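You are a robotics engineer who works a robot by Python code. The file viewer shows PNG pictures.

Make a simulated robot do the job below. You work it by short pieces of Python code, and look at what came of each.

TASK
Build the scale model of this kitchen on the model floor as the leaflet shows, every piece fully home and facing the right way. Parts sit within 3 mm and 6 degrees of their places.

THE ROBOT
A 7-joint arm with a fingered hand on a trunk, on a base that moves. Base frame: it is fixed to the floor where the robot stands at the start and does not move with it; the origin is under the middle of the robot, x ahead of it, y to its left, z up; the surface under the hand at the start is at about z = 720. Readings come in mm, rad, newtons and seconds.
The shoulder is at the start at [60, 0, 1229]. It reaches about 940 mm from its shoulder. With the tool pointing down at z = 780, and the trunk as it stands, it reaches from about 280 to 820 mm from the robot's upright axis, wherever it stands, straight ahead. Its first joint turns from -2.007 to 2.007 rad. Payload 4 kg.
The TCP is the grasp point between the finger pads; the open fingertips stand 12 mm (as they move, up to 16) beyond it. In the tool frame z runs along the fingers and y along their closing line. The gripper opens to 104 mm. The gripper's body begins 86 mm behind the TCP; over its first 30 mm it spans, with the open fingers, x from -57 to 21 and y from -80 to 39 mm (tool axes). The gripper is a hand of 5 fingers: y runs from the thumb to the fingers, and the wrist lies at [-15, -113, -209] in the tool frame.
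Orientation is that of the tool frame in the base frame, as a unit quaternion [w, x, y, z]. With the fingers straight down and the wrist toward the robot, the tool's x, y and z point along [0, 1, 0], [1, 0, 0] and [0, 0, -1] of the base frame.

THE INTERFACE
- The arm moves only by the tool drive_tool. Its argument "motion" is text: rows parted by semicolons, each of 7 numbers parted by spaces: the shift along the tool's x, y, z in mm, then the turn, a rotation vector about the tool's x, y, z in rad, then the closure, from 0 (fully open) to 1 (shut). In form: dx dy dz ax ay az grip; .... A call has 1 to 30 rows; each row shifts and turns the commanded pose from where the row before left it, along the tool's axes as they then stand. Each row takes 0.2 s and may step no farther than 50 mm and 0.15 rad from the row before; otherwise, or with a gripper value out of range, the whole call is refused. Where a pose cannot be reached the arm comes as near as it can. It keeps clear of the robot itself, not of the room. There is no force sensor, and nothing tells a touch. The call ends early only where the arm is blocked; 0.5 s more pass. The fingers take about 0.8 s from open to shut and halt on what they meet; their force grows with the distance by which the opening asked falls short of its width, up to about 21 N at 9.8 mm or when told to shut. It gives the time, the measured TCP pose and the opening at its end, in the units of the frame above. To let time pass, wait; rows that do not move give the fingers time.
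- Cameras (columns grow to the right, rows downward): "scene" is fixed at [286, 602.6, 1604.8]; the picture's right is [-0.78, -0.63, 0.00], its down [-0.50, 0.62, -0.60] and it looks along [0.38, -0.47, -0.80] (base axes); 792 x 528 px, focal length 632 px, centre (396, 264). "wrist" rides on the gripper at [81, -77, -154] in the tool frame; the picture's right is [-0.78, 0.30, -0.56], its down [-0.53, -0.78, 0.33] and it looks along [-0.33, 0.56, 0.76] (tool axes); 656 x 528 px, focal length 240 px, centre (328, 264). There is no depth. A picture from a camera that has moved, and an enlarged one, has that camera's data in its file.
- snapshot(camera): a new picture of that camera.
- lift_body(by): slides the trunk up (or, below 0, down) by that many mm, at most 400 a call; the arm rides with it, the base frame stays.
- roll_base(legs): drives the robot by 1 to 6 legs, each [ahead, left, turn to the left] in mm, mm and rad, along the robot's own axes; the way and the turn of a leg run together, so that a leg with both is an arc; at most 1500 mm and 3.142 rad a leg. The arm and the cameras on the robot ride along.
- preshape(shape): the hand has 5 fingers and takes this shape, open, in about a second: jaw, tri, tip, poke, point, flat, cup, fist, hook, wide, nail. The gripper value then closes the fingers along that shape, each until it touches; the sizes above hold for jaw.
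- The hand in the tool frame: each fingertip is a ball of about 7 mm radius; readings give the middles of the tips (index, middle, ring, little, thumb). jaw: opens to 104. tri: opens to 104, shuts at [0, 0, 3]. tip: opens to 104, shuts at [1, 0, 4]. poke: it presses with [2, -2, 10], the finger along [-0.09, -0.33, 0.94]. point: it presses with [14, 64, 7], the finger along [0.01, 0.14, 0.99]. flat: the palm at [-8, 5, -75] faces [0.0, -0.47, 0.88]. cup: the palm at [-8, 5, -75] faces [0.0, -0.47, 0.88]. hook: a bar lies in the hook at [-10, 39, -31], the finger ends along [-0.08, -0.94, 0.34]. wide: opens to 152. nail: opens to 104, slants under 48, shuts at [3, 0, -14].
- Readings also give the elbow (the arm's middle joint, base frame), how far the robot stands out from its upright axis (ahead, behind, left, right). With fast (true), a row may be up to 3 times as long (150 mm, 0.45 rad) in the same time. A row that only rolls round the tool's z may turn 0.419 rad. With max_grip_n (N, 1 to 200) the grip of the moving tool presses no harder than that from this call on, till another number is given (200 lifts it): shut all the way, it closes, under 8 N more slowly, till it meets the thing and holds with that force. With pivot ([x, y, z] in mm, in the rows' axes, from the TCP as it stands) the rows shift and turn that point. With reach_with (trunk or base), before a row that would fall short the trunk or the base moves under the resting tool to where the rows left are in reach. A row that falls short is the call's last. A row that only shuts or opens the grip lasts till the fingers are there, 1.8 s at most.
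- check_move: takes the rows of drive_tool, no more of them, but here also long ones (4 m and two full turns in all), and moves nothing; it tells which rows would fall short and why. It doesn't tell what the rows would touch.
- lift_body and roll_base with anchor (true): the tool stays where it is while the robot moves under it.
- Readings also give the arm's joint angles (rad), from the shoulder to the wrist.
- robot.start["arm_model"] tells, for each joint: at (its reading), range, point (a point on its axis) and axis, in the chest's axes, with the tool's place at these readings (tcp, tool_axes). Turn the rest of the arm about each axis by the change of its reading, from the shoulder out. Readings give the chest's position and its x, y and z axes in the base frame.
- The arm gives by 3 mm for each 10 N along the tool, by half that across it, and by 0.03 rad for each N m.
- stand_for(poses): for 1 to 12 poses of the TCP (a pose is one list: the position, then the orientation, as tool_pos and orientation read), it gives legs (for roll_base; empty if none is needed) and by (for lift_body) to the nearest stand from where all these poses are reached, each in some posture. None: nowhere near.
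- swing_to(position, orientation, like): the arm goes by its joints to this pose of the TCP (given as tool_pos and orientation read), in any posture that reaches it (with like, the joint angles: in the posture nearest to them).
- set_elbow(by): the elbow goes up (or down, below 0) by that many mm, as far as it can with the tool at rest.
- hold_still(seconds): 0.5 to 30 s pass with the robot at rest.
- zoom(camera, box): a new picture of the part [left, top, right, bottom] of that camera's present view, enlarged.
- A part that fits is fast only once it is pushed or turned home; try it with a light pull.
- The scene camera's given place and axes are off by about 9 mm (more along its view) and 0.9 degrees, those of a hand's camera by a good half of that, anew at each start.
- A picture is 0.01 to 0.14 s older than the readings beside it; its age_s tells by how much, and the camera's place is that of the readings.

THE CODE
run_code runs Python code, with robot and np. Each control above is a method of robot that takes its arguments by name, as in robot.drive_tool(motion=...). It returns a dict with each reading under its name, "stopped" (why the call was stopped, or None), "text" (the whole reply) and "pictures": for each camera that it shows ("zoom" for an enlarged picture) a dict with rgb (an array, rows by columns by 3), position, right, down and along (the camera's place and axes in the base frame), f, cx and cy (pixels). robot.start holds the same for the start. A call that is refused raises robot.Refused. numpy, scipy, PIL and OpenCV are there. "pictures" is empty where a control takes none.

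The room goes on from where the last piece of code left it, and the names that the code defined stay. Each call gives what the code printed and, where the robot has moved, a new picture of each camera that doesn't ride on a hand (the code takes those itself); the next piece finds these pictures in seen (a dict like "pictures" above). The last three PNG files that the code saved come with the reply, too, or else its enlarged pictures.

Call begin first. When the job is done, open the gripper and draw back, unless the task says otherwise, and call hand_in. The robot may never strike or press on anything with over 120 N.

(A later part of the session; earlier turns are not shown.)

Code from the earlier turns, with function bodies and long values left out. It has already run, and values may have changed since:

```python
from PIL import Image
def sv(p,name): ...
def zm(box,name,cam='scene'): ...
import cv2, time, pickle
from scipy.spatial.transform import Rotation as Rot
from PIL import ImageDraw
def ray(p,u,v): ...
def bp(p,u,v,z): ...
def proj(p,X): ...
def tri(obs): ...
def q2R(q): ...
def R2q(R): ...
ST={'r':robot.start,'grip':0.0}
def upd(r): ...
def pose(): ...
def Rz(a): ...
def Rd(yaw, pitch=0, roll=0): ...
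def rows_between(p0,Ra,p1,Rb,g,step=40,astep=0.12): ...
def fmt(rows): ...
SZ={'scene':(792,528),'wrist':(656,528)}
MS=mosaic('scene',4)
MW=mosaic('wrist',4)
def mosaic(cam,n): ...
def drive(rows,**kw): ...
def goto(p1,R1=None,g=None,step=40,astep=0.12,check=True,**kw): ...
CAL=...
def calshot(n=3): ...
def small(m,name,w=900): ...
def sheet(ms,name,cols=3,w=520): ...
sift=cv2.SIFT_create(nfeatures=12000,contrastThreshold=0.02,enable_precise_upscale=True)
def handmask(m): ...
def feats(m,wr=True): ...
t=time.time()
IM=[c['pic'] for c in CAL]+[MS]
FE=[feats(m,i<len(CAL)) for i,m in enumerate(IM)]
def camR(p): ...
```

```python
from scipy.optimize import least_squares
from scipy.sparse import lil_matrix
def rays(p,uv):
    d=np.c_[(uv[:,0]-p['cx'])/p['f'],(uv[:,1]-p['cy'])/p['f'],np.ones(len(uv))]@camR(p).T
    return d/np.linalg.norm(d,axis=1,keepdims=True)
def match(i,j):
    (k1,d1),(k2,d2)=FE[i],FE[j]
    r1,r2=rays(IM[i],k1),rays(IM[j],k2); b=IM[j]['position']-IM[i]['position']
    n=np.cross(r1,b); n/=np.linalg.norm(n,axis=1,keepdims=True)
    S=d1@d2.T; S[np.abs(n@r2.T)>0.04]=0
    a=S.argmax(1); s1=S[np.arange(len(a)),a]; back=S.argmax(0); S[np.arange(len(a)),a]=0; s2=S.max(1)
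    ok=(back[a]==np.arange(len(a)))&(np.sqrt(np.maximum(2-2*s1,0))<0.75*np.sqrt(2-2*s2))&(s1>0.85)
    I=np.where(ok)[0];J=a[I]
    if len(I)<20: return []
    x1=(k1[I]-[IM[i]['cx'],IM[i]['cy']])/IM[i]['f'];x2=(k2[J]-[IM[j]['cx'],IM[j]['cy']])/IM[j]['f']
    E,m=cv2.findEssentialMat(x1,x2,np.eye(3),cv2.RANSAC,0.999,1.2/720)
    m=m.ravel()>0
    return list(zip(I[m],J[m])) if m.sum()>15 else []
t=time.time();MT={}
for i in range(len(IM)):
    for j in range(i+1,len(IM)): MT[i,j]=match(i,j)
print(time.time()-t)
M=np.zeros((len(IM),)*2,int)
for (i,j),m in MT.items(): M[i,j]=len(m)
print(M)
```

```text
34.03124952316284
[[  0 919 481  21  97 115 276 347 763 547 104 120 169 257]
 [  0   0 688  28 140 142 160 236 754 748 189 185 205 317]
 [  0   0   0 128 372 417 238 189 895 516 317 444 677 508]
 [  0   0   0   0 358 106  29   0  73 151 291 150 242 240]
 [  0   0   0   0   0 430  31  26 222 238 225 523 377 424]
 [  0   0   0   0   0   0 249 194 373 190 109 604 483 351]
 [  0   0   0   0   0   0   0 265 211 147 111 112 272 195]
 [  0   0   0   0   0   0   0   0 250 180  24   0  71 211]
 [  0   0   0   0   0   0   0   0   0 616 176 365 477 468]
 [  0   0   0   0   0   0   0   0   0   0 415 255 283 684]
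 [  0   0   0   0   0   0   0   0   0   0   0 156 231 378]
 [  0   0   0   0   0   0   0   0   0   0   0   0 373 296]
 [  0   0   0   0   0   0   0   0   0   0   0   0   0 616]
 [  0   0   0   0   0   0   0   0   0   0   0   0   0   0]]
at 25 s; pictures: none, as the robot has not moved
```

```python
import scipy.sparse as sp
from scipy.sparse.linalg import spsolve
par={}
def find(a):
    while par.setdefault(a,a)!=a: par[a]=par[par[a]]; a=par[a]
    return a
for (i,j),m in MT.items():
    for a,b in m: par[find((i,a))]=find((j,b))
TR={}
for a in list(par): TR.setdefault(find(a),[]).append(a)
TR=[t for t in TR.values() if len(t)>=3 and len({a[0] for a in t})==len(t)]
X=[];T2=[]
for t in TR:
    x,e=tri([(IM[i],*FE[i][0][k]) for i,k in t])
    if e.max()<25 and 700<x[2]<1000 and 350<x[0]<1100 and -450<x[1]<700: X.append(x);T2.append(t)
X=np.array(X);print(len(X))
ci=np.array([i for t in T2 for i,k in t]);pi=np.array([n for n,t in enumerate(T2) for _ in t]);uv=np.array([FE[i][0][k] for t in T2 for i,k in t])
F=np.array([[m['f'],m['cx'],m['cy']] for m in IM])
NC=len(IM)
def skew(v):
    S=np.zeros(v.shape[:-1]+(3,3));S[...,0,1]=-v[...,2];S[...,0,2]=v[...,1];S[...,1,0]=v[...,2];S[...,1,2]=-v[...,0];S[...,2,0]=-v[...,1];S[...,2,1]=v[...,0];return S
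def BA(Rs,Cs,X,it=15):
    Rs=Rs.copy();Cs=Cs.copy();X=X.copy();C0=Cs.copy();Ri=Rs.copy()
    for k in range(it):
        Y=np.einsum('nji,nj->ni',Rs[ci],X[pi]-Cs[ci]);f=F[ci,0]
        r=np.c_[f*Y[:,0]/Y[:,2]+F[ci,1],f*Y[:,1]/Y[:,2]+F[ci,2]]-uv
        e=np.linalg.norm(r,axis=1);s=max(0.5,20*0.5**k);w=1/np.sqrt(1+(e/s)**2)
        D=np.zeros((len(Y),2,3));D[:,0,0]=D[:,1,1]=f/Y[:,2];D[:,0,2]=-f*Y[:,0]/Y[:,2]**2;D[:,1,2]=-f*Y[:,1]/Y[:,2]**2;D*=w[:,None,None]
        JX=D@Rs[ci].transpose(0,2,1);JR=D@skew(Y)
        vals=np.concatenate([JR,-JX,JX],2);cols=np.concatenate([ci[:,None]*6+np.arange(6),NC*6+pi[:,None]*3+np.arange(3)],1)
        J=sp.csr_matrix((vals.ravel(),(np.repeat(np.arange(2*len(Y)),9),np.repeat(cols[:,None,:],2,1).ravel())),shape=(2*len(Y),NC*6+3*len(X)))
        dg=np.r_[np.tile([10,10,10,1e-3,1e-3,1e-3],NC),np.full(3*len(X),1e-6)]
        d=-spsolve((J.T@J+sp.diags(dg)).tocsc(),J.T@(r*w[:,None]).ravel())
        dc=d[:NC*6].reshape(-1,6);Rs=Rs@Rot.from_rotvec(dc[:,:3]).as_matrix();Cs+=dc[:,3:];X+=d[NC*6:].reshape(-1,3)
    print('median',np.median(e),np.percentile(e,90));return Rs,Cs,X,r
Rs,Cs,Xb,res=BA(np.array([camR(m) for m in IM]),np.array([m['position'] for m in IM]),X)
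e=np.linalg.norm(res,axis=1);print([round(np.median(e[ci==i]),2) for i in range(NC)])
# similarity + hand-eye
Rtc0=Rot.from_matrix([c['R'].T@camR(c['pic']) for c in CAL]).mean().as_matrix(); ttc0=np.mean([c['R'].T@(c['pic']['position']-c['p']) for c in CAL],0)
print(ttc0)
def he(x,full=False):
    Rw=Rot.from_rotvec(x[:3]).as_matrix();s=1+x[6];Rtc=Rtc0@Rot.from_rotvec(x[7:10]).as_matrix();ttc=ttc0+x[10:13];out=[]
    for i,c in enumerate(CAL):
        Rc=Rw@Rs[i];C=s*Rw@(Cs[i]-[550,100,900])+[550,100,900]+x[3:6]
        Rt=Rc@Rtc.T;pt=C-Rt@ttc
        Rt2=camR(c['pic'])@Rtc0.T;pt2=c['pic']['position']-Rt2@ttc0
        out.append(np.r_[pt-c['p'],np.degrees(Rot.from_matrix(Rt@c['R'].T).as_rotvec()),pt-pt2,np.degrees(Rot.from_matrix(Rt@Rt2.T).as_rotvec())])
    out=np.array(out)
    return out if full else (out/np.array([.7,.7,.7,.1,.1,.1]*2)).ravel()
so=least_squares(he,np.zeros(13));print(so.x);print(he(so.x,True));print(he(so.x,True).std(0))
print('sd',np.sqrt(np.diag(np.linalg.inv(so.jac.T@so.jac))))
```

```text
2713
median 0.22945913298105325 1.2338637444274436
[np.float64(0.14), np.float64(0.23), np.float64(0.19), np.float64(0.27), np.float64(0.25), np.float64(0.26), np.float64(0.3), np.float64(0.25), np.float64(0.21), np.float64(0.22), np.float64(0.3), np.float64(0.23), np.float64(0.29), np.float64(0.23)]
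[  80.42  -76.69 -153.41]
[-0.    0.01 -0.   -0.52 -2.87 -2.72 -0.02 -0.01 -0.   -0.01 -2.17  2.82  4.76]
[[-0.31 -1.17  0.1   0.04  0.02 -0.1  -0.08 -0.32  0.56 -0.01 -0.04 -0.04]
 [-0.89  1.61  0.65 -0.01 -0.01  0.01  0.05 -0.55 -0.21  0.04 -0.03 -0.01]
 [-0.21  0.79 -0.35  0.07  0.03  0.11  0.89  0.37  0.34 -0.02 -0.03  0.  ]
 [-0.15  0.06  0.47  0.1  -0.02  0.08  1.14  0.14 -0.2  -0.02 -0.09 -0.1 ]
 [-0.11 -0.36 -0.76 -0.02  0.09 -0.11  0.14  0.21 -0.73  0.04  0.12  0.13]
 [ 0.55 -1.64  1.1  -0.11  0.05 -0.06 -0.14  0.65  0.76 -0.04 -0.02 -0.02]
 [-0.2  -0.77  0.08  0.05  0.    0.   -0.55  0.99 -0.2  -0.03  0.02  0.04]
 [-0.33  0.63 -1.49  0.01 -0.08  0.14  0.22  0.18 -0.01  0.02 -0.03 -0.  ]
 [ 0.5  -0.62  1.02  0.02 -0.01 -0.01 -0.85  0.07  0.93 -0.02  0.02  0.09]
 [-0.02  0.21 -1.65 -0.03  0.01 -0.16  0.58 -0.31 -0.23 -0.04 -0.02 -0.07]
 [-0.22 -0.2   0.82 -0.07 -0.05  0.    0.92  0.8  -0.15  0.05  0.03  0.06]
 [ 0.44 -0.42 -0.29 -0.04 -0.08  0.   -0.46  0.22 -0.2  -0.04 -0.02 -0.03]
 [-0.75 -0.24 -0.15  0.04  0.03  0.09 -0.16 -0.32 -0.21  0.08  0.02  0.02]]
[0.42 0.82 0.85 0.06 0.05 0.09 0.58 0.45 0.45 0.04 0.05 0.06]
sd [0.   0.   0.   0.28 0.27 0.55 0.   0.   0.   0.   0.3  0.31 0.57]
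at 25 s; pictures: none, as the robot has not moved
```

```python
x=so.x;Rw=Rot.from_rotvec(x[:3]).as_matrix();sc=1+x[6];Rtc=Rtc0@Rot.from_rotvec(x[7:10]).as_matrix();ttc=ttc0+x[10:13]
toW=lambda P:sc*(P-[550,100,900])@Rw.T+[550,100,900]+x[3:6]
MAPX=toW(Xb);CW=toW(Cs);RW=Rw@Rs
def setcam(p,R,C):
    q=dict(p);q['position']=np.array(C);q['right'],q['down'],q['along']=R[:,0].copy(),R[:,1].copy(),R[:,2].copy();return q
IMC=[setcam(m,RW[i],CW[i]) for i,m in enumerate(IM)]
SC=IMC[-1];print(SC['position']-MS['position'],np.degrees(Rot.from_matrix(RW[-1]@camR(MS).T).as_rotvec()),ttc)
def fixs(p): return setcam(p,RW[-1],CW[-1])
def ortho(m,O,ex,ey,w,h,s):
    # picture of the plane through O; columns along ex, rows along ey; s px per mm
    u,v=np.meshgrid((np.arange(int(w*s))+.5)/s,(np.arange(int(h*s))+.5)/s)
    P=np.asarray(O,float)+u[...,None]*np.asarray(ex)+v[...,None]*np.asarray(ey);q=proj(m,P)-.5
    q[((P-m['position'])@m['along'])<1]=-10
    return cv2.remap(m['rgb'],q[...,0].astype(np.float32),q[...,1].astype(np.float32),cv2.INTER_CUBIC)
import matplotlib
```

```text
[ 11.21 -12.46 -24.61] [-0.99  0.33 -0.72] [  78.24  -73.87 -148.65]
Traceback (most recent call last):
  File "code14", line 16, in <module>
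    import matplotlib
ModuleNotFoundError: No module named 'matplotlib'
at 25 s; pictures: none, as the robot has not moved
```

```python
cnt=np.bincount(pi);me=np.bincount(pi,e)/cnt;good=(me<0.4)&(cnt>=3)
G=MAPX[good];h,b=np.histogram(G[:,2],np.arange(710,745,0.5));print([(float(bb),int(hh)) for hh,bb in zip(h,b) if hh>2])
def grid(img,a0,da,b0,db,s,step=20,name=None):
    im=Image.fromarray(img).convert('RGBA');ov=Image.new('RGBA',im.size);d=ImageDraw.Draw(ov)
    W,H=im.size
    for (o,sg,L,ax) in((a0,da,W,0),(b0,db,H,1)):
        lo,hi=sorted([o,o+sg*L/s])
        for t in np.arange(np.ceil(lo/step)*step,hi,step):
            c=(t-o)*sg*s
            d.line([(c,0),(c,H)] if ax==0 else [(0,c),(W,c)],fill=(0,200,255,90))
            d.text((c+2,2) if ax==0 else (2,c+1),'%g'%t,fill=(255,0,0,255))
    im=Image.alpha_composite(im,ov).convert('RGB')
    if name: im.save(name)
    return np.array(im)
grid(ortho(SC,[800,520,732],[0,-1,0],[-1,0,0],480,380,2.5),520,-1,800,-1,2.5,name='a.png');
```

```text
[(727.0, 3), (727.5, 8), (728.0, 52), (728.5, 70), (729.0, 11), (729.5, 3), (735.5, 3), (737.5, 50), (738.0, 50), (738.5, 3), (742.5, 4), (743.0, 4), (743.5, 4), (744.0, 5)]
at 25 s; pictures: a.png
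```

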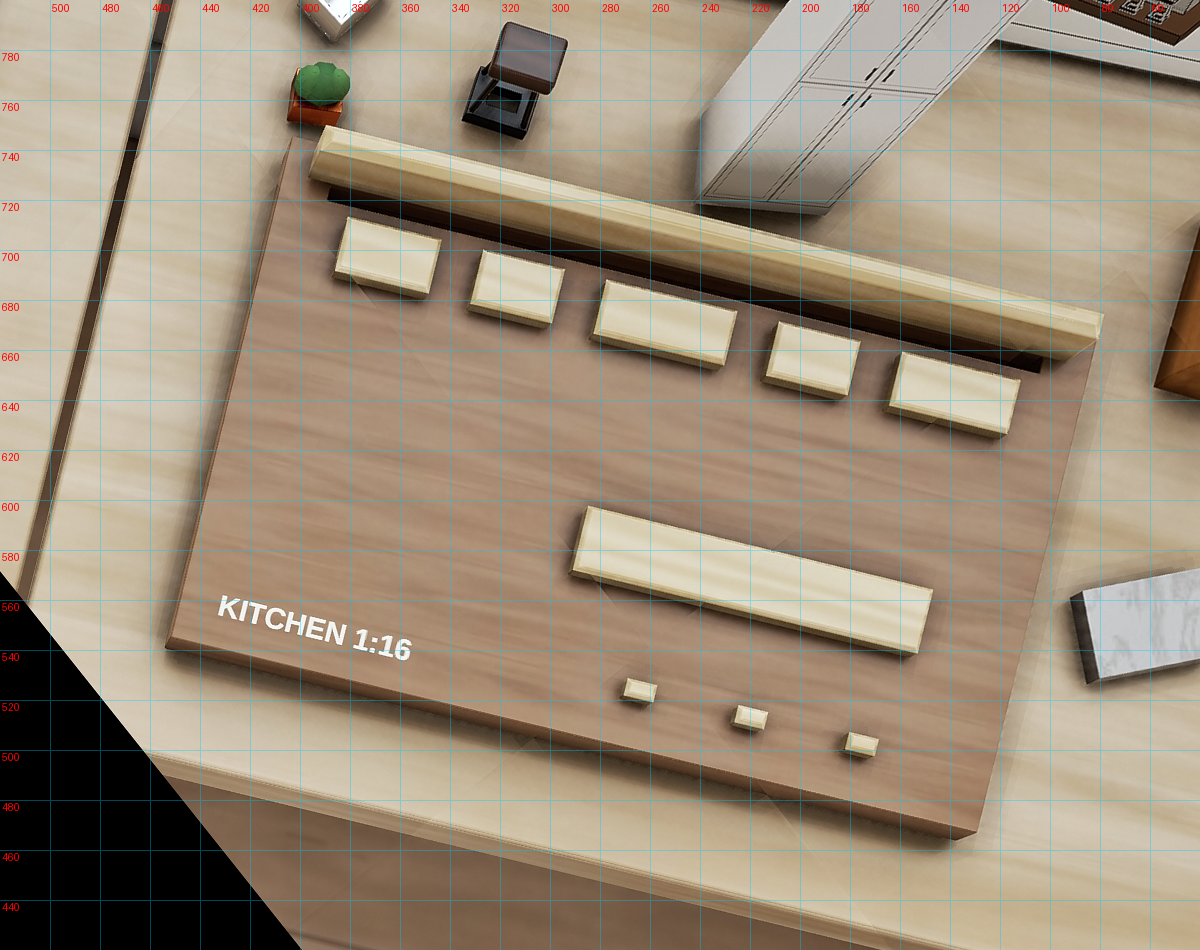

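```python
for lo,hi in((715,724),(727,730),(737,739)):
    s=G[(G[:,2]>lo)&(G[:,2]<hi)]
    if len(s): print(lo,len(s),s.mean(0),s.min(0),s.max(0))
s=MAPX[(MAPX[:,2]>717)&(MAPX[:,2]<723)&(me<0.7)];print(s)
A=ortho(SC,[800,520,738],[0,-1,0],[-1,0,0],480,380,2.5)
B=ortho(IMC[12],[800,520,738],[0,-1,0],[-1,0,0],480,380,2.5)
C=ortho(IMC[2],[800,520,738],[0,-1,0],[-1,0,0],480,380,2.5)
grid(np.dstack([A[...,1],B[...,1],C[...,1]]),520,-1,800,-1,2.5,name='a.png');grid(A,520,-1,800,-1,2.5,name='b.png');
```

```text
715 6 [902.36 269.88 720.83] [ 757.7  -244.42  718.52] [1055.66  493.01  723.32]
727 147 [ 736.88 -153.19  728.54] [ 494.58 -388.79  727.07] [942.35 369.16 729.91]
737 105 [560.93 379.83 738.01] [535.89 -88.86 737.19] [930.81 434.03 738.76]
[[ 475.64   43.43  719.21]
 [ 624.65  -30.52  719.23]
 [ 348.3  -414.29  720.54]
 [ 847.46 -244.42  721.45]
 [ 824.93 -262.48  722.82]
 [ 504.     -8.24  720.17]
 [ 932.    369.83  719.83]
 [ 973.4   286.44  721.42]
 [ 847.95  493.01  720.43]
 [ 932.73  370.01  719.11]
 [ 848.65  496.92  722.24]
 [1055.66  385.11  718.52]
 [ 819.28  252.35  720.44]
 [ 720.17  184.55  720.67]
 [ 564.88   87.09  718.49]]
at 25 s; pictures: a.png, b.png
```

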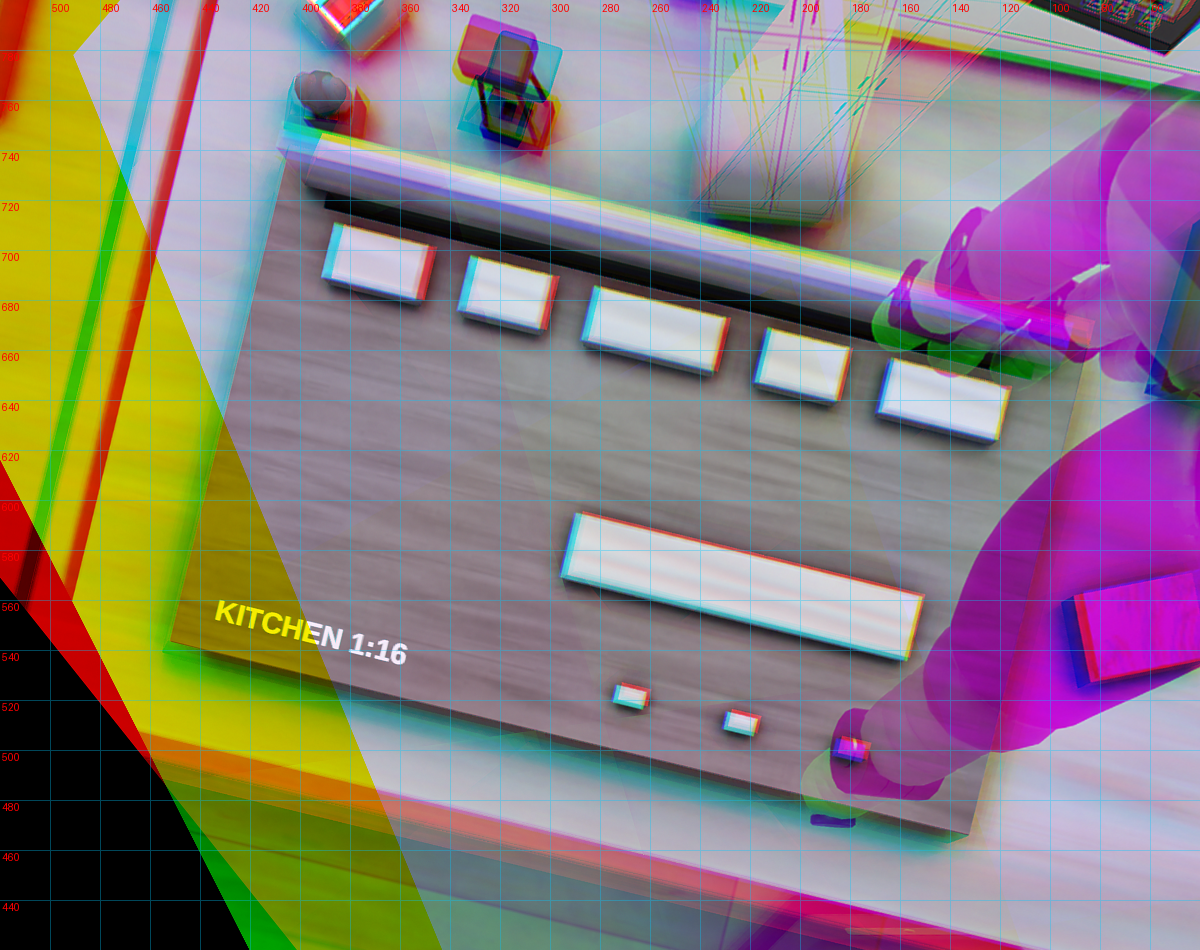

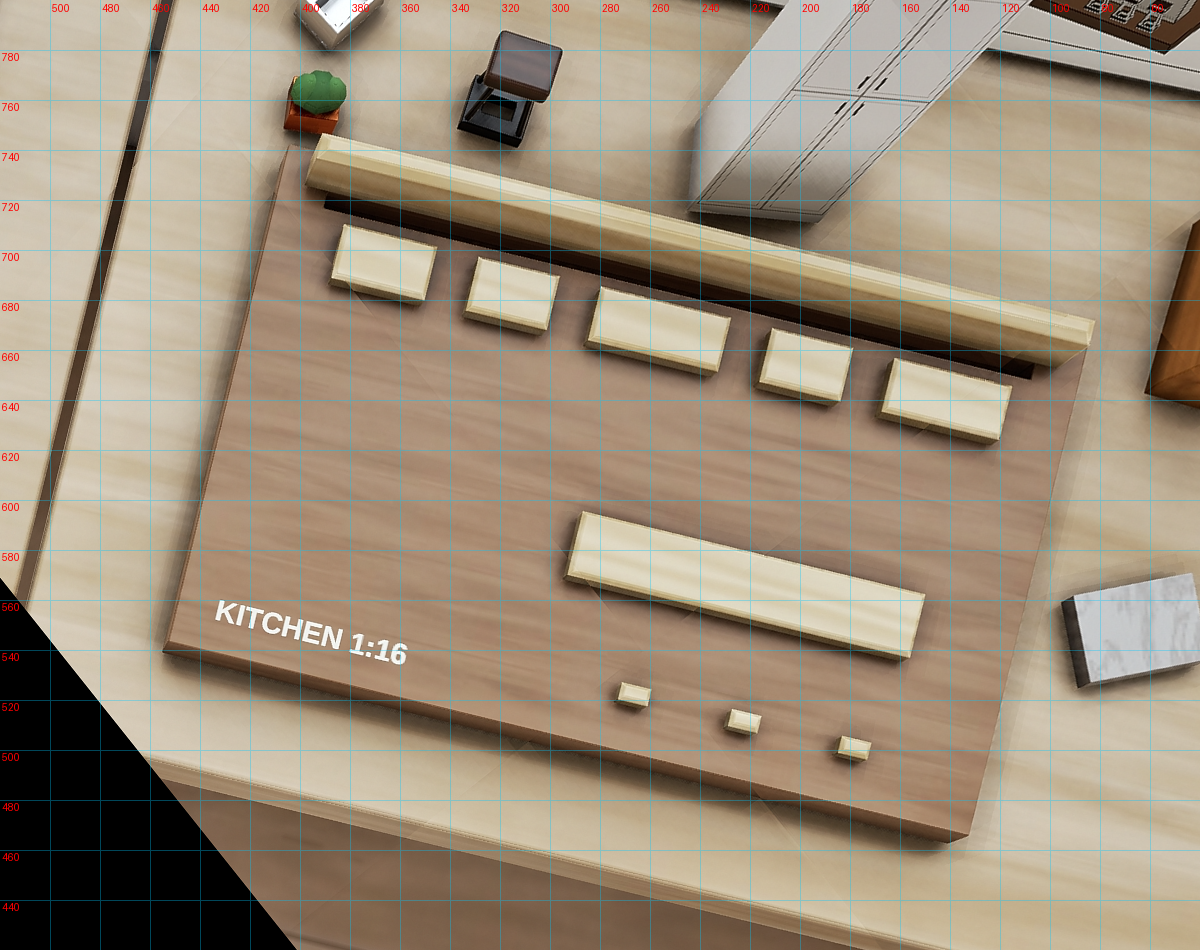

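```python
YAW=-13.65
O=np.array([604.0,268.4,0]);EV=np.array([np.cos(np.radians(YAW)),np.sin(np.radians(YAW)),0]);EU=np.array([EV[1],-EV[0],0]);EZ=np.array([0,0,1.])
RM=np.stack([EU,EV,EZ],1)
def m2w(P): return np.asarray(P,float)@RM.T+O
def w2m(P): return (np.asarray(P,float)-O)@RM
def top(m,u0,u1,v0,v1,z,s): return ortho(m,m2w([u0,v1,z]),EU,-EV,u1-u0,v1-v0,s)
def gtop(m,u0,u1,v0,v1,z,s,step=10,name=None):
    if isinstance(m,list): img=np.dstack([top(k,u0,u1,v0,v1,z,s)[...,1] for k in m])
    else: img=top(m,u0,u1,v0,v1,z,s)
    return grid(img,u0,1,v1,-1,s,step,name)
gtop(SC,-175,175,-110,110,743,4.4,name='a.png');gtop([SC,IMC[2],IMC[11]],-175,175,-110,110,743,4.4,name='b.png');
```

```text
at 25 s; pictures: a.png, b.png
```

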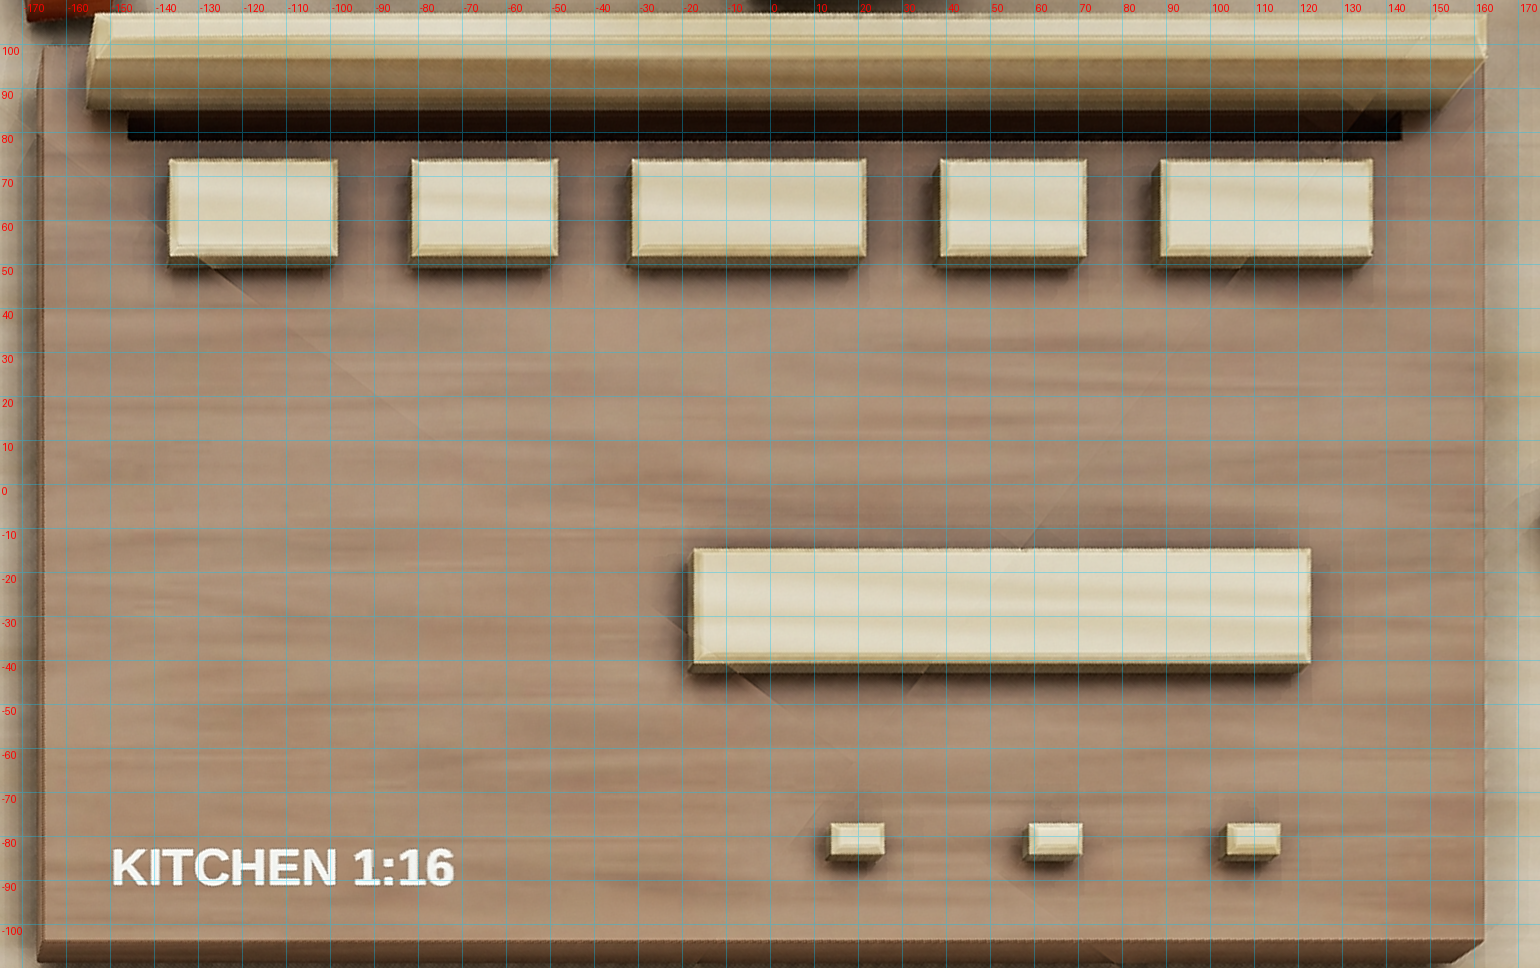

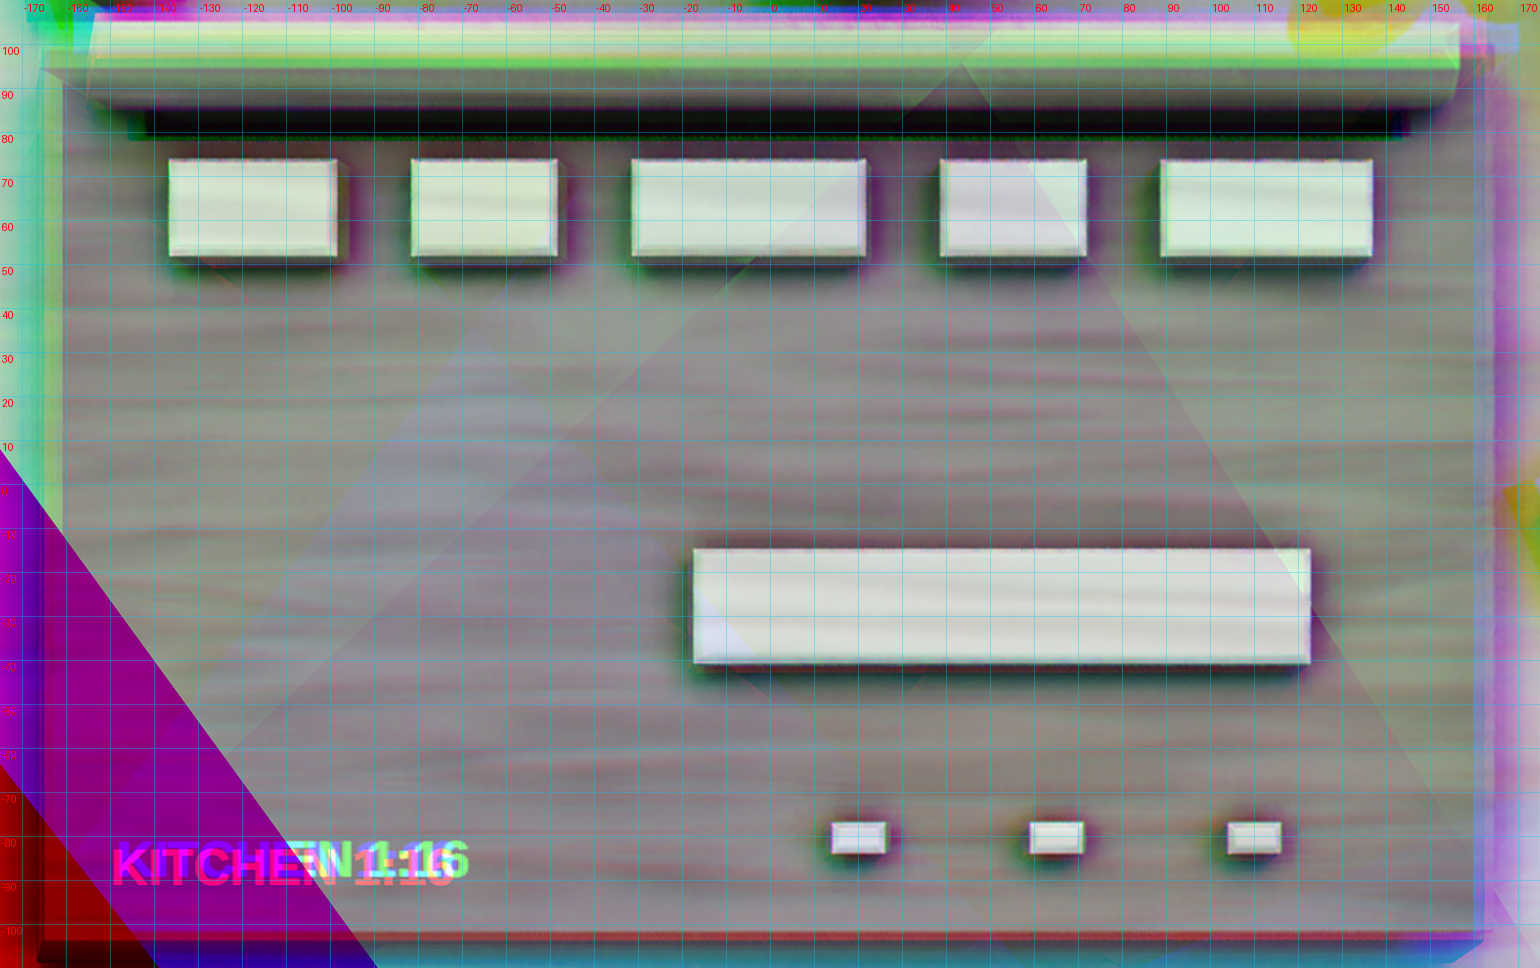

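```python
def virt(m,P,size,px=400):
    # upright virtual view, looking at world point P, covering size mm
    P=np.asarray(P,float);a=P-m['position'];D=np.linalg.norm(a);a/=D
    r=np.cross(a,EZ);r/=np.linalg.norm(r);d=np.cross(a,r)
    img=ortho(m,P-r*size/2-d*size/2,r,d,size,size,px/size+1e-9)
    return dict(rgb=img,position=m['position'],right=r,down=d,along=a,f=D*px/size,cx=px/2,cy=px/2)
gtop(SC,-220,200,90,520,720,2.5,20,'a.png');gtop(SC,150,680,-130,520,720,2,20,'b.png');
```

```text
at 25 s; pictures: a.png, b.png
```

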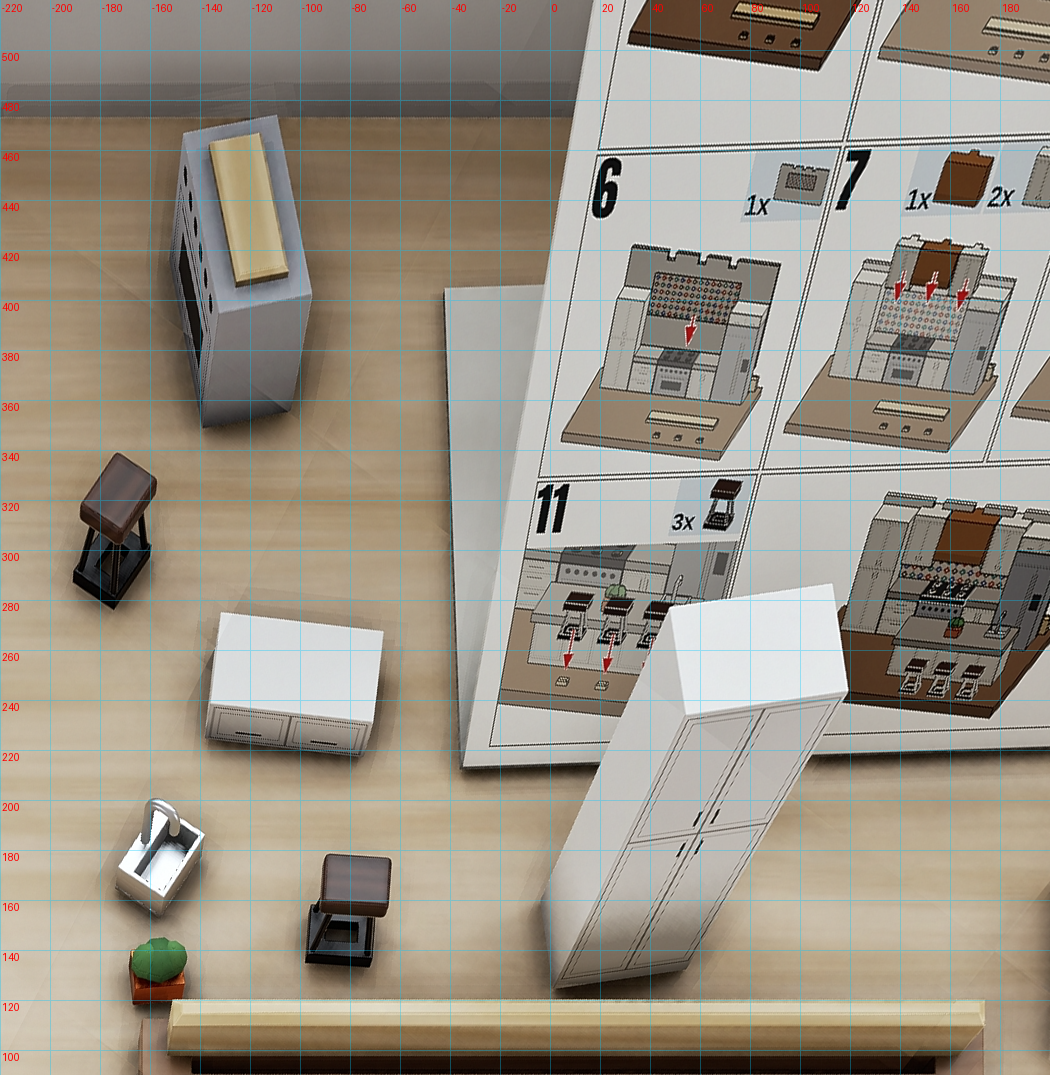

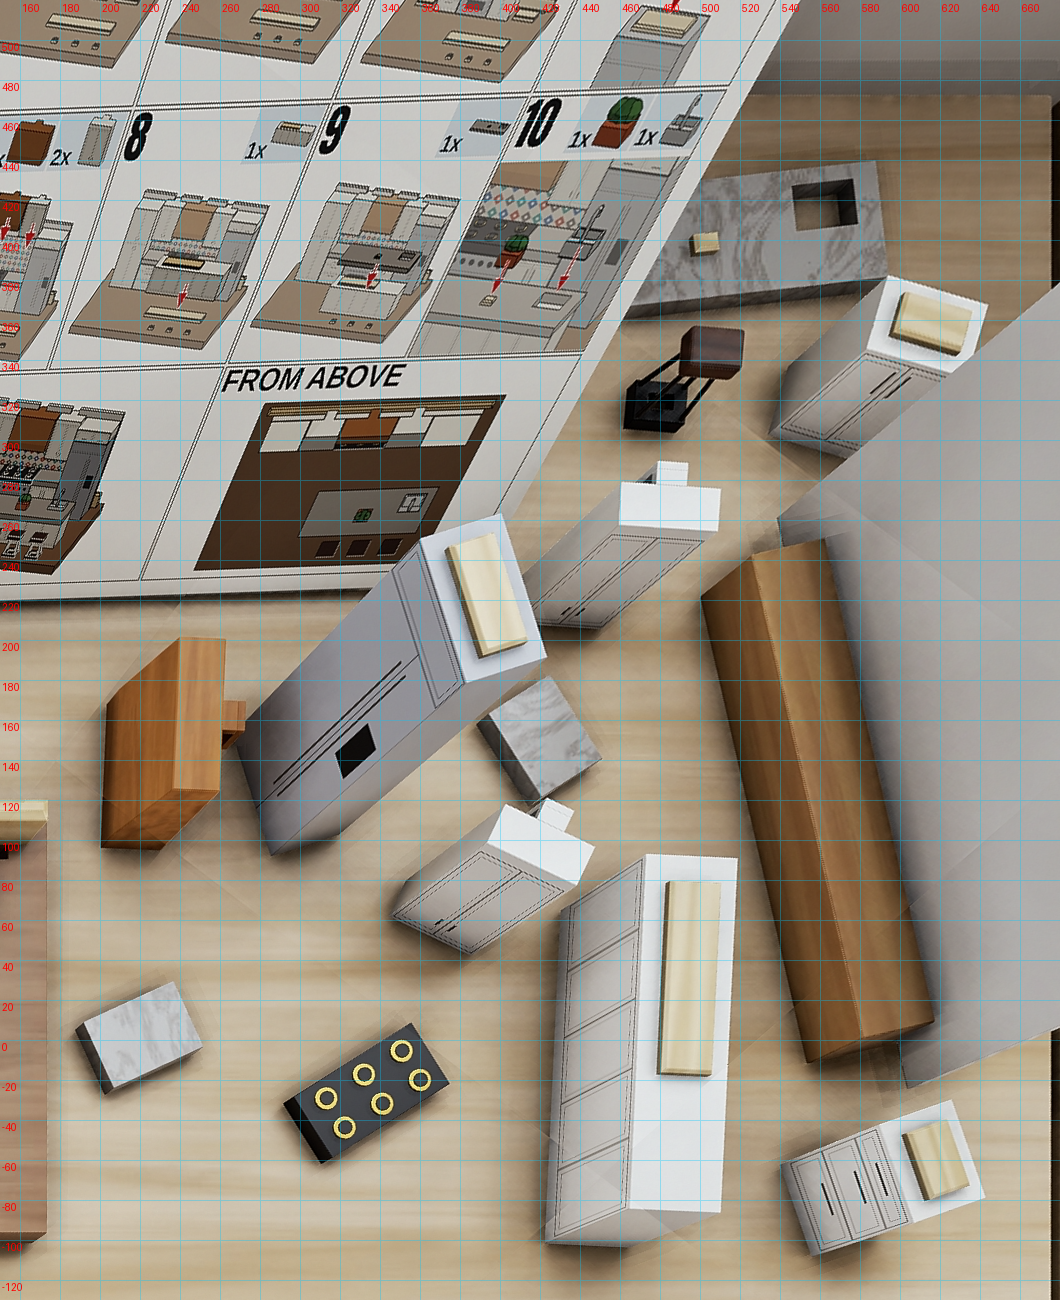

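```python
from scipy.ndimage import map_coordinates, gaussian_filter1d
CM=w2m(SC['position']);print(CM)
pa=lambda x,y:np.array([-220+x/2.5,520-y/2.5]);pb=lambda x,y:np.array([150+x/2,520-y/2])
PT={}
def initbox(name,f,FL,FR,BR,ref=None,bot=None,h=None):
    if h is None: h=(CM[2]-720)*(1-np.linalg.norm(f(*bot)-CM[:2])/np.linalg.norm(f(*ref)-CM[:2]))
    k=1-h/(CM[2]-720);a,b,c=[CM[:2]+(f(*q)-CM[:2])*k for q in(FL,FR,BR)]
    th=np.arctan2(*(b-a)[::-1]);PT[name]=dict(p=np.r_[(a+c)/2,720.],R=Rz(th),d=np.array([np.linalg.norm(b-a),np.linalg.norm(c-b),h]))
initbox('range',pa,(183,133),(219,313),(311,294),(219,313),(203,428))
initbox('fcab',pa,(211,703),(373,722),(383,632),(373,722),(360,756))
initbox('pantry',pa,(687,716),(848,692),(831,584),(687,716),(555,990))
initbox('fridge',pb,(420,540),(465,682),(546,657),(465,682),(271,855))
initbox('doors',pb,(866,349),(962,377),(988,304),(866,349),(770,435))
initbox('drawers',pb,(880,1126),(914,1222),(985,1197),(914,1222),(815,1256))
initbox('island',pb,(645,854),(629,1209),(720,1213),(629,1209),(545,1243))
initbox('wc1',pb,(487,843),(577,886),(595,847),(487,843),(393,916))
initbox('wc2',pb,(619,525),(717,531),(720,489),(717,531),(600,628))
initbox('top1',pb,(113,1088),(202,1047),(175,982),(113,1088),(105,1094))
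initbox('top2',pb,(485,714),(538,798),(602,758),h=8)
initbox('cook',pb,(331,1158),(449,1083),(412,1023),h=8)
def show_pt(n):
    P=PT[n];e=Rot.from_matrix(P['R']).as_euler('ZYX',degrees=True);print(n,'p',P['p'],'yaw,about v,about u',e,'d',P['d'])
def edges(P):
    out=[]
    for bx in [(np.zeros(3),P['d'])]+P.get('x',[]):
        o,d=np.array(bx[0],float),np.array(bx[1],float);c=o+[0,0,d[2]/2]
        for ax in range(3):
            a,b=(ax+1)%3,(ax+2)%3
            for sa in(-1,1):
                for sb in(-1,1):
                    na=np.eye(3)[a]*sa;nb=np.eye(3)[b]*sb;m=c+na*d/2+nb*d/2;h=np.eye(3)[ax]*d/2
                    out.append((m-h,m+h,na,nb))
    return out
def visedges(P,m):
    c=P['R'].T@(w2m(m['position'])-P['p'])
    return [k for k,(A,B,n1,n2) in enumerate(edges(P)) if max(n1@(c-A),n2@(c-A))>0]
def l2w(P,X): return m2w(np.asarray(X)@P['R'].T+P['p'])
def overlay(m,Ps,size=None,px=400,at=None,col=(255,0,0)):
    if isinstance(Ps,dict): Ps=[Ps]
    P=Ps[0];size=size or np.linalg.norm(P['d'])*1.25
    V=virt(m,l2w(P,[0,0,P['d'][2]/2]) if at is None else m2w(at),size,px);img=np.ascontiguousarray(V['rgb']);o=img.copy()
    for P in Ps:
        E=edges(P)
        for k in visedges(P,m):
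            q=(proj(V,l2w(P,E[k][:2]))-.5)*16;cv2.line(o,tuple(map(int,q[0])),tuple(map(int,q[1])),col,1,cv2.LINE_AA,4)
    return cv2.addWeighted(img,.35,o,.65,0)
def applyx(P,x):
    Q=dict(P);c=np.array([0,0,P['d'][2]/2]);Q['R']=Rot.from_rotvec(np.radians(x[3:6])).as_matrix()@P['R'];Q['p']=P['p']+x[:3]+P['R']@c-Q['R']@c;Q['d']=P['d']+x[6:9];return Q
def fit(P,views,free=(0,1,5),rng=(2.5,1.5,1.0,0.7),prior=None,verb=True):
    free=list(free);P0=P;xs=np.zeros(9)
    for R_ in rng:
        obs=[];E=edges(P)
        for m in views:
            H,W=m['rgb'].shape[:2]
            for k in visedges(P,m):
                A,B=E[k][:2];L=np.linalg.norm(B-A);ns=int(np.clip(L/7,1,8))
                for s in range(ns):
                    t=0.06+0.88*(s+np.linspace(0,1,9))/ns;Xw=l2w(P,A+t[:,None]*(B-A));zc=(Xw[4]-m['position'])@m['along']
                    if zc<20: continue
                    q=proj(m,Xw);mm=m['f']/zc;dd=q[-1]-q[0]
                    if np.linalg.norm(dd)<2: continue
                    n=np.array([-dd[1],dd[0]])/np.linalg.norm(dd);rr=max(R_*mm,2);o=np.arange(-rr-3,rr+3,.25);Q=q[:,None]+o[None,:,None]*n-.5
                    if Q.min()<0 or Q[...,0].max()>W-1 or Q[...,1].max()>H-1: continue
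                    pr=cv2.remap(m['rgb'],Q[...,0].astype(np.float32),Q[...,1].astype(np.float32),cv2.INTER_LINEAR).astype(float).mean(0)
                    g=np.linalg.norm(gaussian_filter1d(pr,3,axis=0,order=1),axis=1)*4
                    pk=np.r_[False,(g[1:-1]>=g[:-2])&(g[1:-1]>g[2:]),False]&(np.abs(o)<=rr)&(g>4)
                    if not pk.any(): continue
                    j=np.argmax(pk*np.sqrt(g)*np.exp(-.5*(o/rr)**2))
                    obs.append((m,k,t[4],q[4]+o[j]*n,n,mm,min(1,np.sqrt(g[j]/25))))
        def f(y):
            x=np.zeros(9);x[free]=y;Q=applyx(P0,x);E=edges(Q)
            Xw=l2w(Q,np.array([E[k][0]+t*(E[k][1]-E[k][0]) for m,k,t,q,n,mm,w in obs]))
            return np.r_[[w*((proj(m,X_)-q)@n)/mm for X_,(m,k,t,q,n,mm,w) in zip(Xw,obs)],y*0.02]
        s=least_squares(f,xs[free],loss='cauchy',f_scale=R_/5,max_nfev=15);xs[free]=s.x;P=applyx(P0,xs)
    r=np.abs(s.fun[:len(obs)])
    if verb: print('  n',len(obs),'med %.2f'%np.median(r),'inl %.2f'%(r<.25).mean(),'dx',xs[free])
    return P
for n in PT: show_pt(n)
VW={'range':[13,4,5,12,10],'fcab':[13,2,4,5,12,11],'pantry':[13,1,2,5,8,12],'fridge':[13,0,1,6,7,8,9],'doors':[13,6,7],'drawers':[13,0,2,7,8],'island':[13,0,1,7,9],'wc1':[13,0,1,7,8,9],'wc2':[13,0,1,7,9],'top1':[13,0,1,2,7,8,9],'top2':[13,0,1,7,9],'cook':[13,0,1,2,7,8,9]}
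for n in PT:
    PT[n]=fit(PT[n],[IMC[i] for i in VW[n]],free=(0,1,5,6,7,8),rng=(1.5,1,.7));show_pt(n)
sheet([overlay(SC,PT[n]) for n in PT],'a.png',4,400)
```

```text
[-240.25 -374.05 1580.19]
range p [-128.32  386.23  720.  ] yaw,about v,about u [-78.69   0.     0.  ] d [69.03 35.33 51.46]
fcab p [-104.41  238.54  720.  ] yaw,about v,about u [-6.69  0.    0.  ] d [63.74 35.39 19.84]
pantry p [ 25.28 145.81 720.  ] yaw,about v,about u [8.48 0.   0.  ] d [ 53.39  35.86 154.92]
fridge p [292.92 127.93 720.  ] yaw,about v,about u [-72.42   0.     0.  ] d [ 62.86  35.77 134.23]
doors p [563.18 313.68 720.  ] yaw,about v,about u [-16.26   0.     0.  ] d [47.05 36.46 50.69]
drawers p [566.07 -79.11 720.  ] yaw,about v,about u [-70.5   0.    0. ] d [47.94 35.43 50.4 ]
island p [447.75 -19.19 720.  ] yaw,about v,about u [-92.58   0.     0.  ] d [167.11  42.84  51.15]
wc1 p [370.77  62.01 720.  ] yaw,about v,about u [-25.54   0.     0.  ] d [46.12 19.86 64.74]
wc2 p [428.4  216.71 720.  ] yaw,about v,about u [-3.5  0.   0. ] d [45.28 19.42 66.86]
top1 p [217.93  -0.82 720.  ] yaw,about v,about u [24.73  0.    0.  ] d [48.56 34.88  7.58]
top2 p [415.59 147.11 720.  ] yaw,about v,about u [-57.75   0.     0.  ] d [49.2  37.38  8.  ]
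cook p [330.39 -28.49 720.  ] yaw,about v,about u [32.44  0.    0.  ] d [69.26 34.92  8.  ]
  n 290 med 0.10 inl 0.83 dx [ 0.3  -0.4  -0.06  0.07  0.67  0.17]
range p [-128.02  385.82  720.  ] yaw,about v,about u [-78.75   0.     0.  ] d [69.1  36.   51.62]
  n 258 med 0.04 inl 0.89 dx [ 0.08  0.16  0.09  0.33  0.68 -0.17]
fcab p [-104.33  238.7   720.  ] yaw,about v,about u [-6.6  0.   0. ] d [64.07 36.07 19.67]
  n 334 med 0.09 inl 0.92 dx [ 0.16  0.42 -0.21  0.72  0.07 -0.24]
pantry p [ 25.44 146.23 720.  ] yaw,about v,about u [8.27 0.   0.  ] d [ 54.1   35.93 154.68]
  n 431 med 0.12 inl 0.78 dx [ 0.09 -0.08  0.03  1.08  0.19  0.38]
fridge p [293.01 127.86 720.  ] yaw,about v,about u [-72.39   0.     0.  ] d [ 63.94  35.96 134.6 ]
  n 163 med 0.13 inl 0.82 dx [-0.79 -0.75 -0.24  2.02 -0.64  0.91]
doors p [562.4  312.93 720.  ] yaw,about v,about u [-16.5   0.    0. ] d [49.07 35.82 51.61]
  n 257 med 0.12 inl 0.79 dx [-1.18 -0.28 -0.1   1.03  0.57  1.12]
drawers p [564.89 -79.39 720.  ] yaw,about v,about u [-70.6   0.    0. ] d [48.96 36.   51.52]
  n 272 med 0.08 inl 0.90 dx [ 0.15 -0.07 -0.16 -0.14  0.24  0.3 ]
island p [447.9  -19.26 720.  ] yaw,about v,about u [-92.75   0.     0.  ] d [166.97  43.08  51.45]
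  n 255 med 0.11 inl 0.82 dx [-0.88 -1.18 -0.   -1.12  0.12  1.98]
wc1 p [369.89  60.83 720.  ] yaw,about v,about u [-25.54   0.     0.  ] d [45.   19.98 66.71]
  n 233 med 0.12 inl 0.77 dx [ 0.42  0.22 -0.46 -1.02  0.67 -0.09]
wc2 p [428.81 216.93 720.  ] yaw,about v,about u [-3.96  0.    0.  ] d [44.25 20.09 66.77]
  n 234 med 0.01 inl 0.89 dx [-0.72 -0.07 -0.01  0.36  0.99  0.84]
top1 p [217.21  -0.89 720.  ] yaw,about v,about u [24.72  0.    0.  ] d [48.92 35.87  8.41]
  n 185 med 0.01 inl 0.94 dx [ 0.61 -0.33  0.07 -0.16 -1.5   0.63]
top2 p [416.2  146.78 720.  ] yaw,about v,about u [-57.68   0.     0.  ] d [49.04 35.88  8.63]
  n 263 med 0.09 inl 0.85 dx [-0.17  0.01 -0.24 -0.32  0.92  0.38]
cook p [330.23 -28.48 720.  ] yaw,about v,about u [32.2  0.   0. ] d [68.94 35.84  8.38]
at 25 s; pictures: a.png
```

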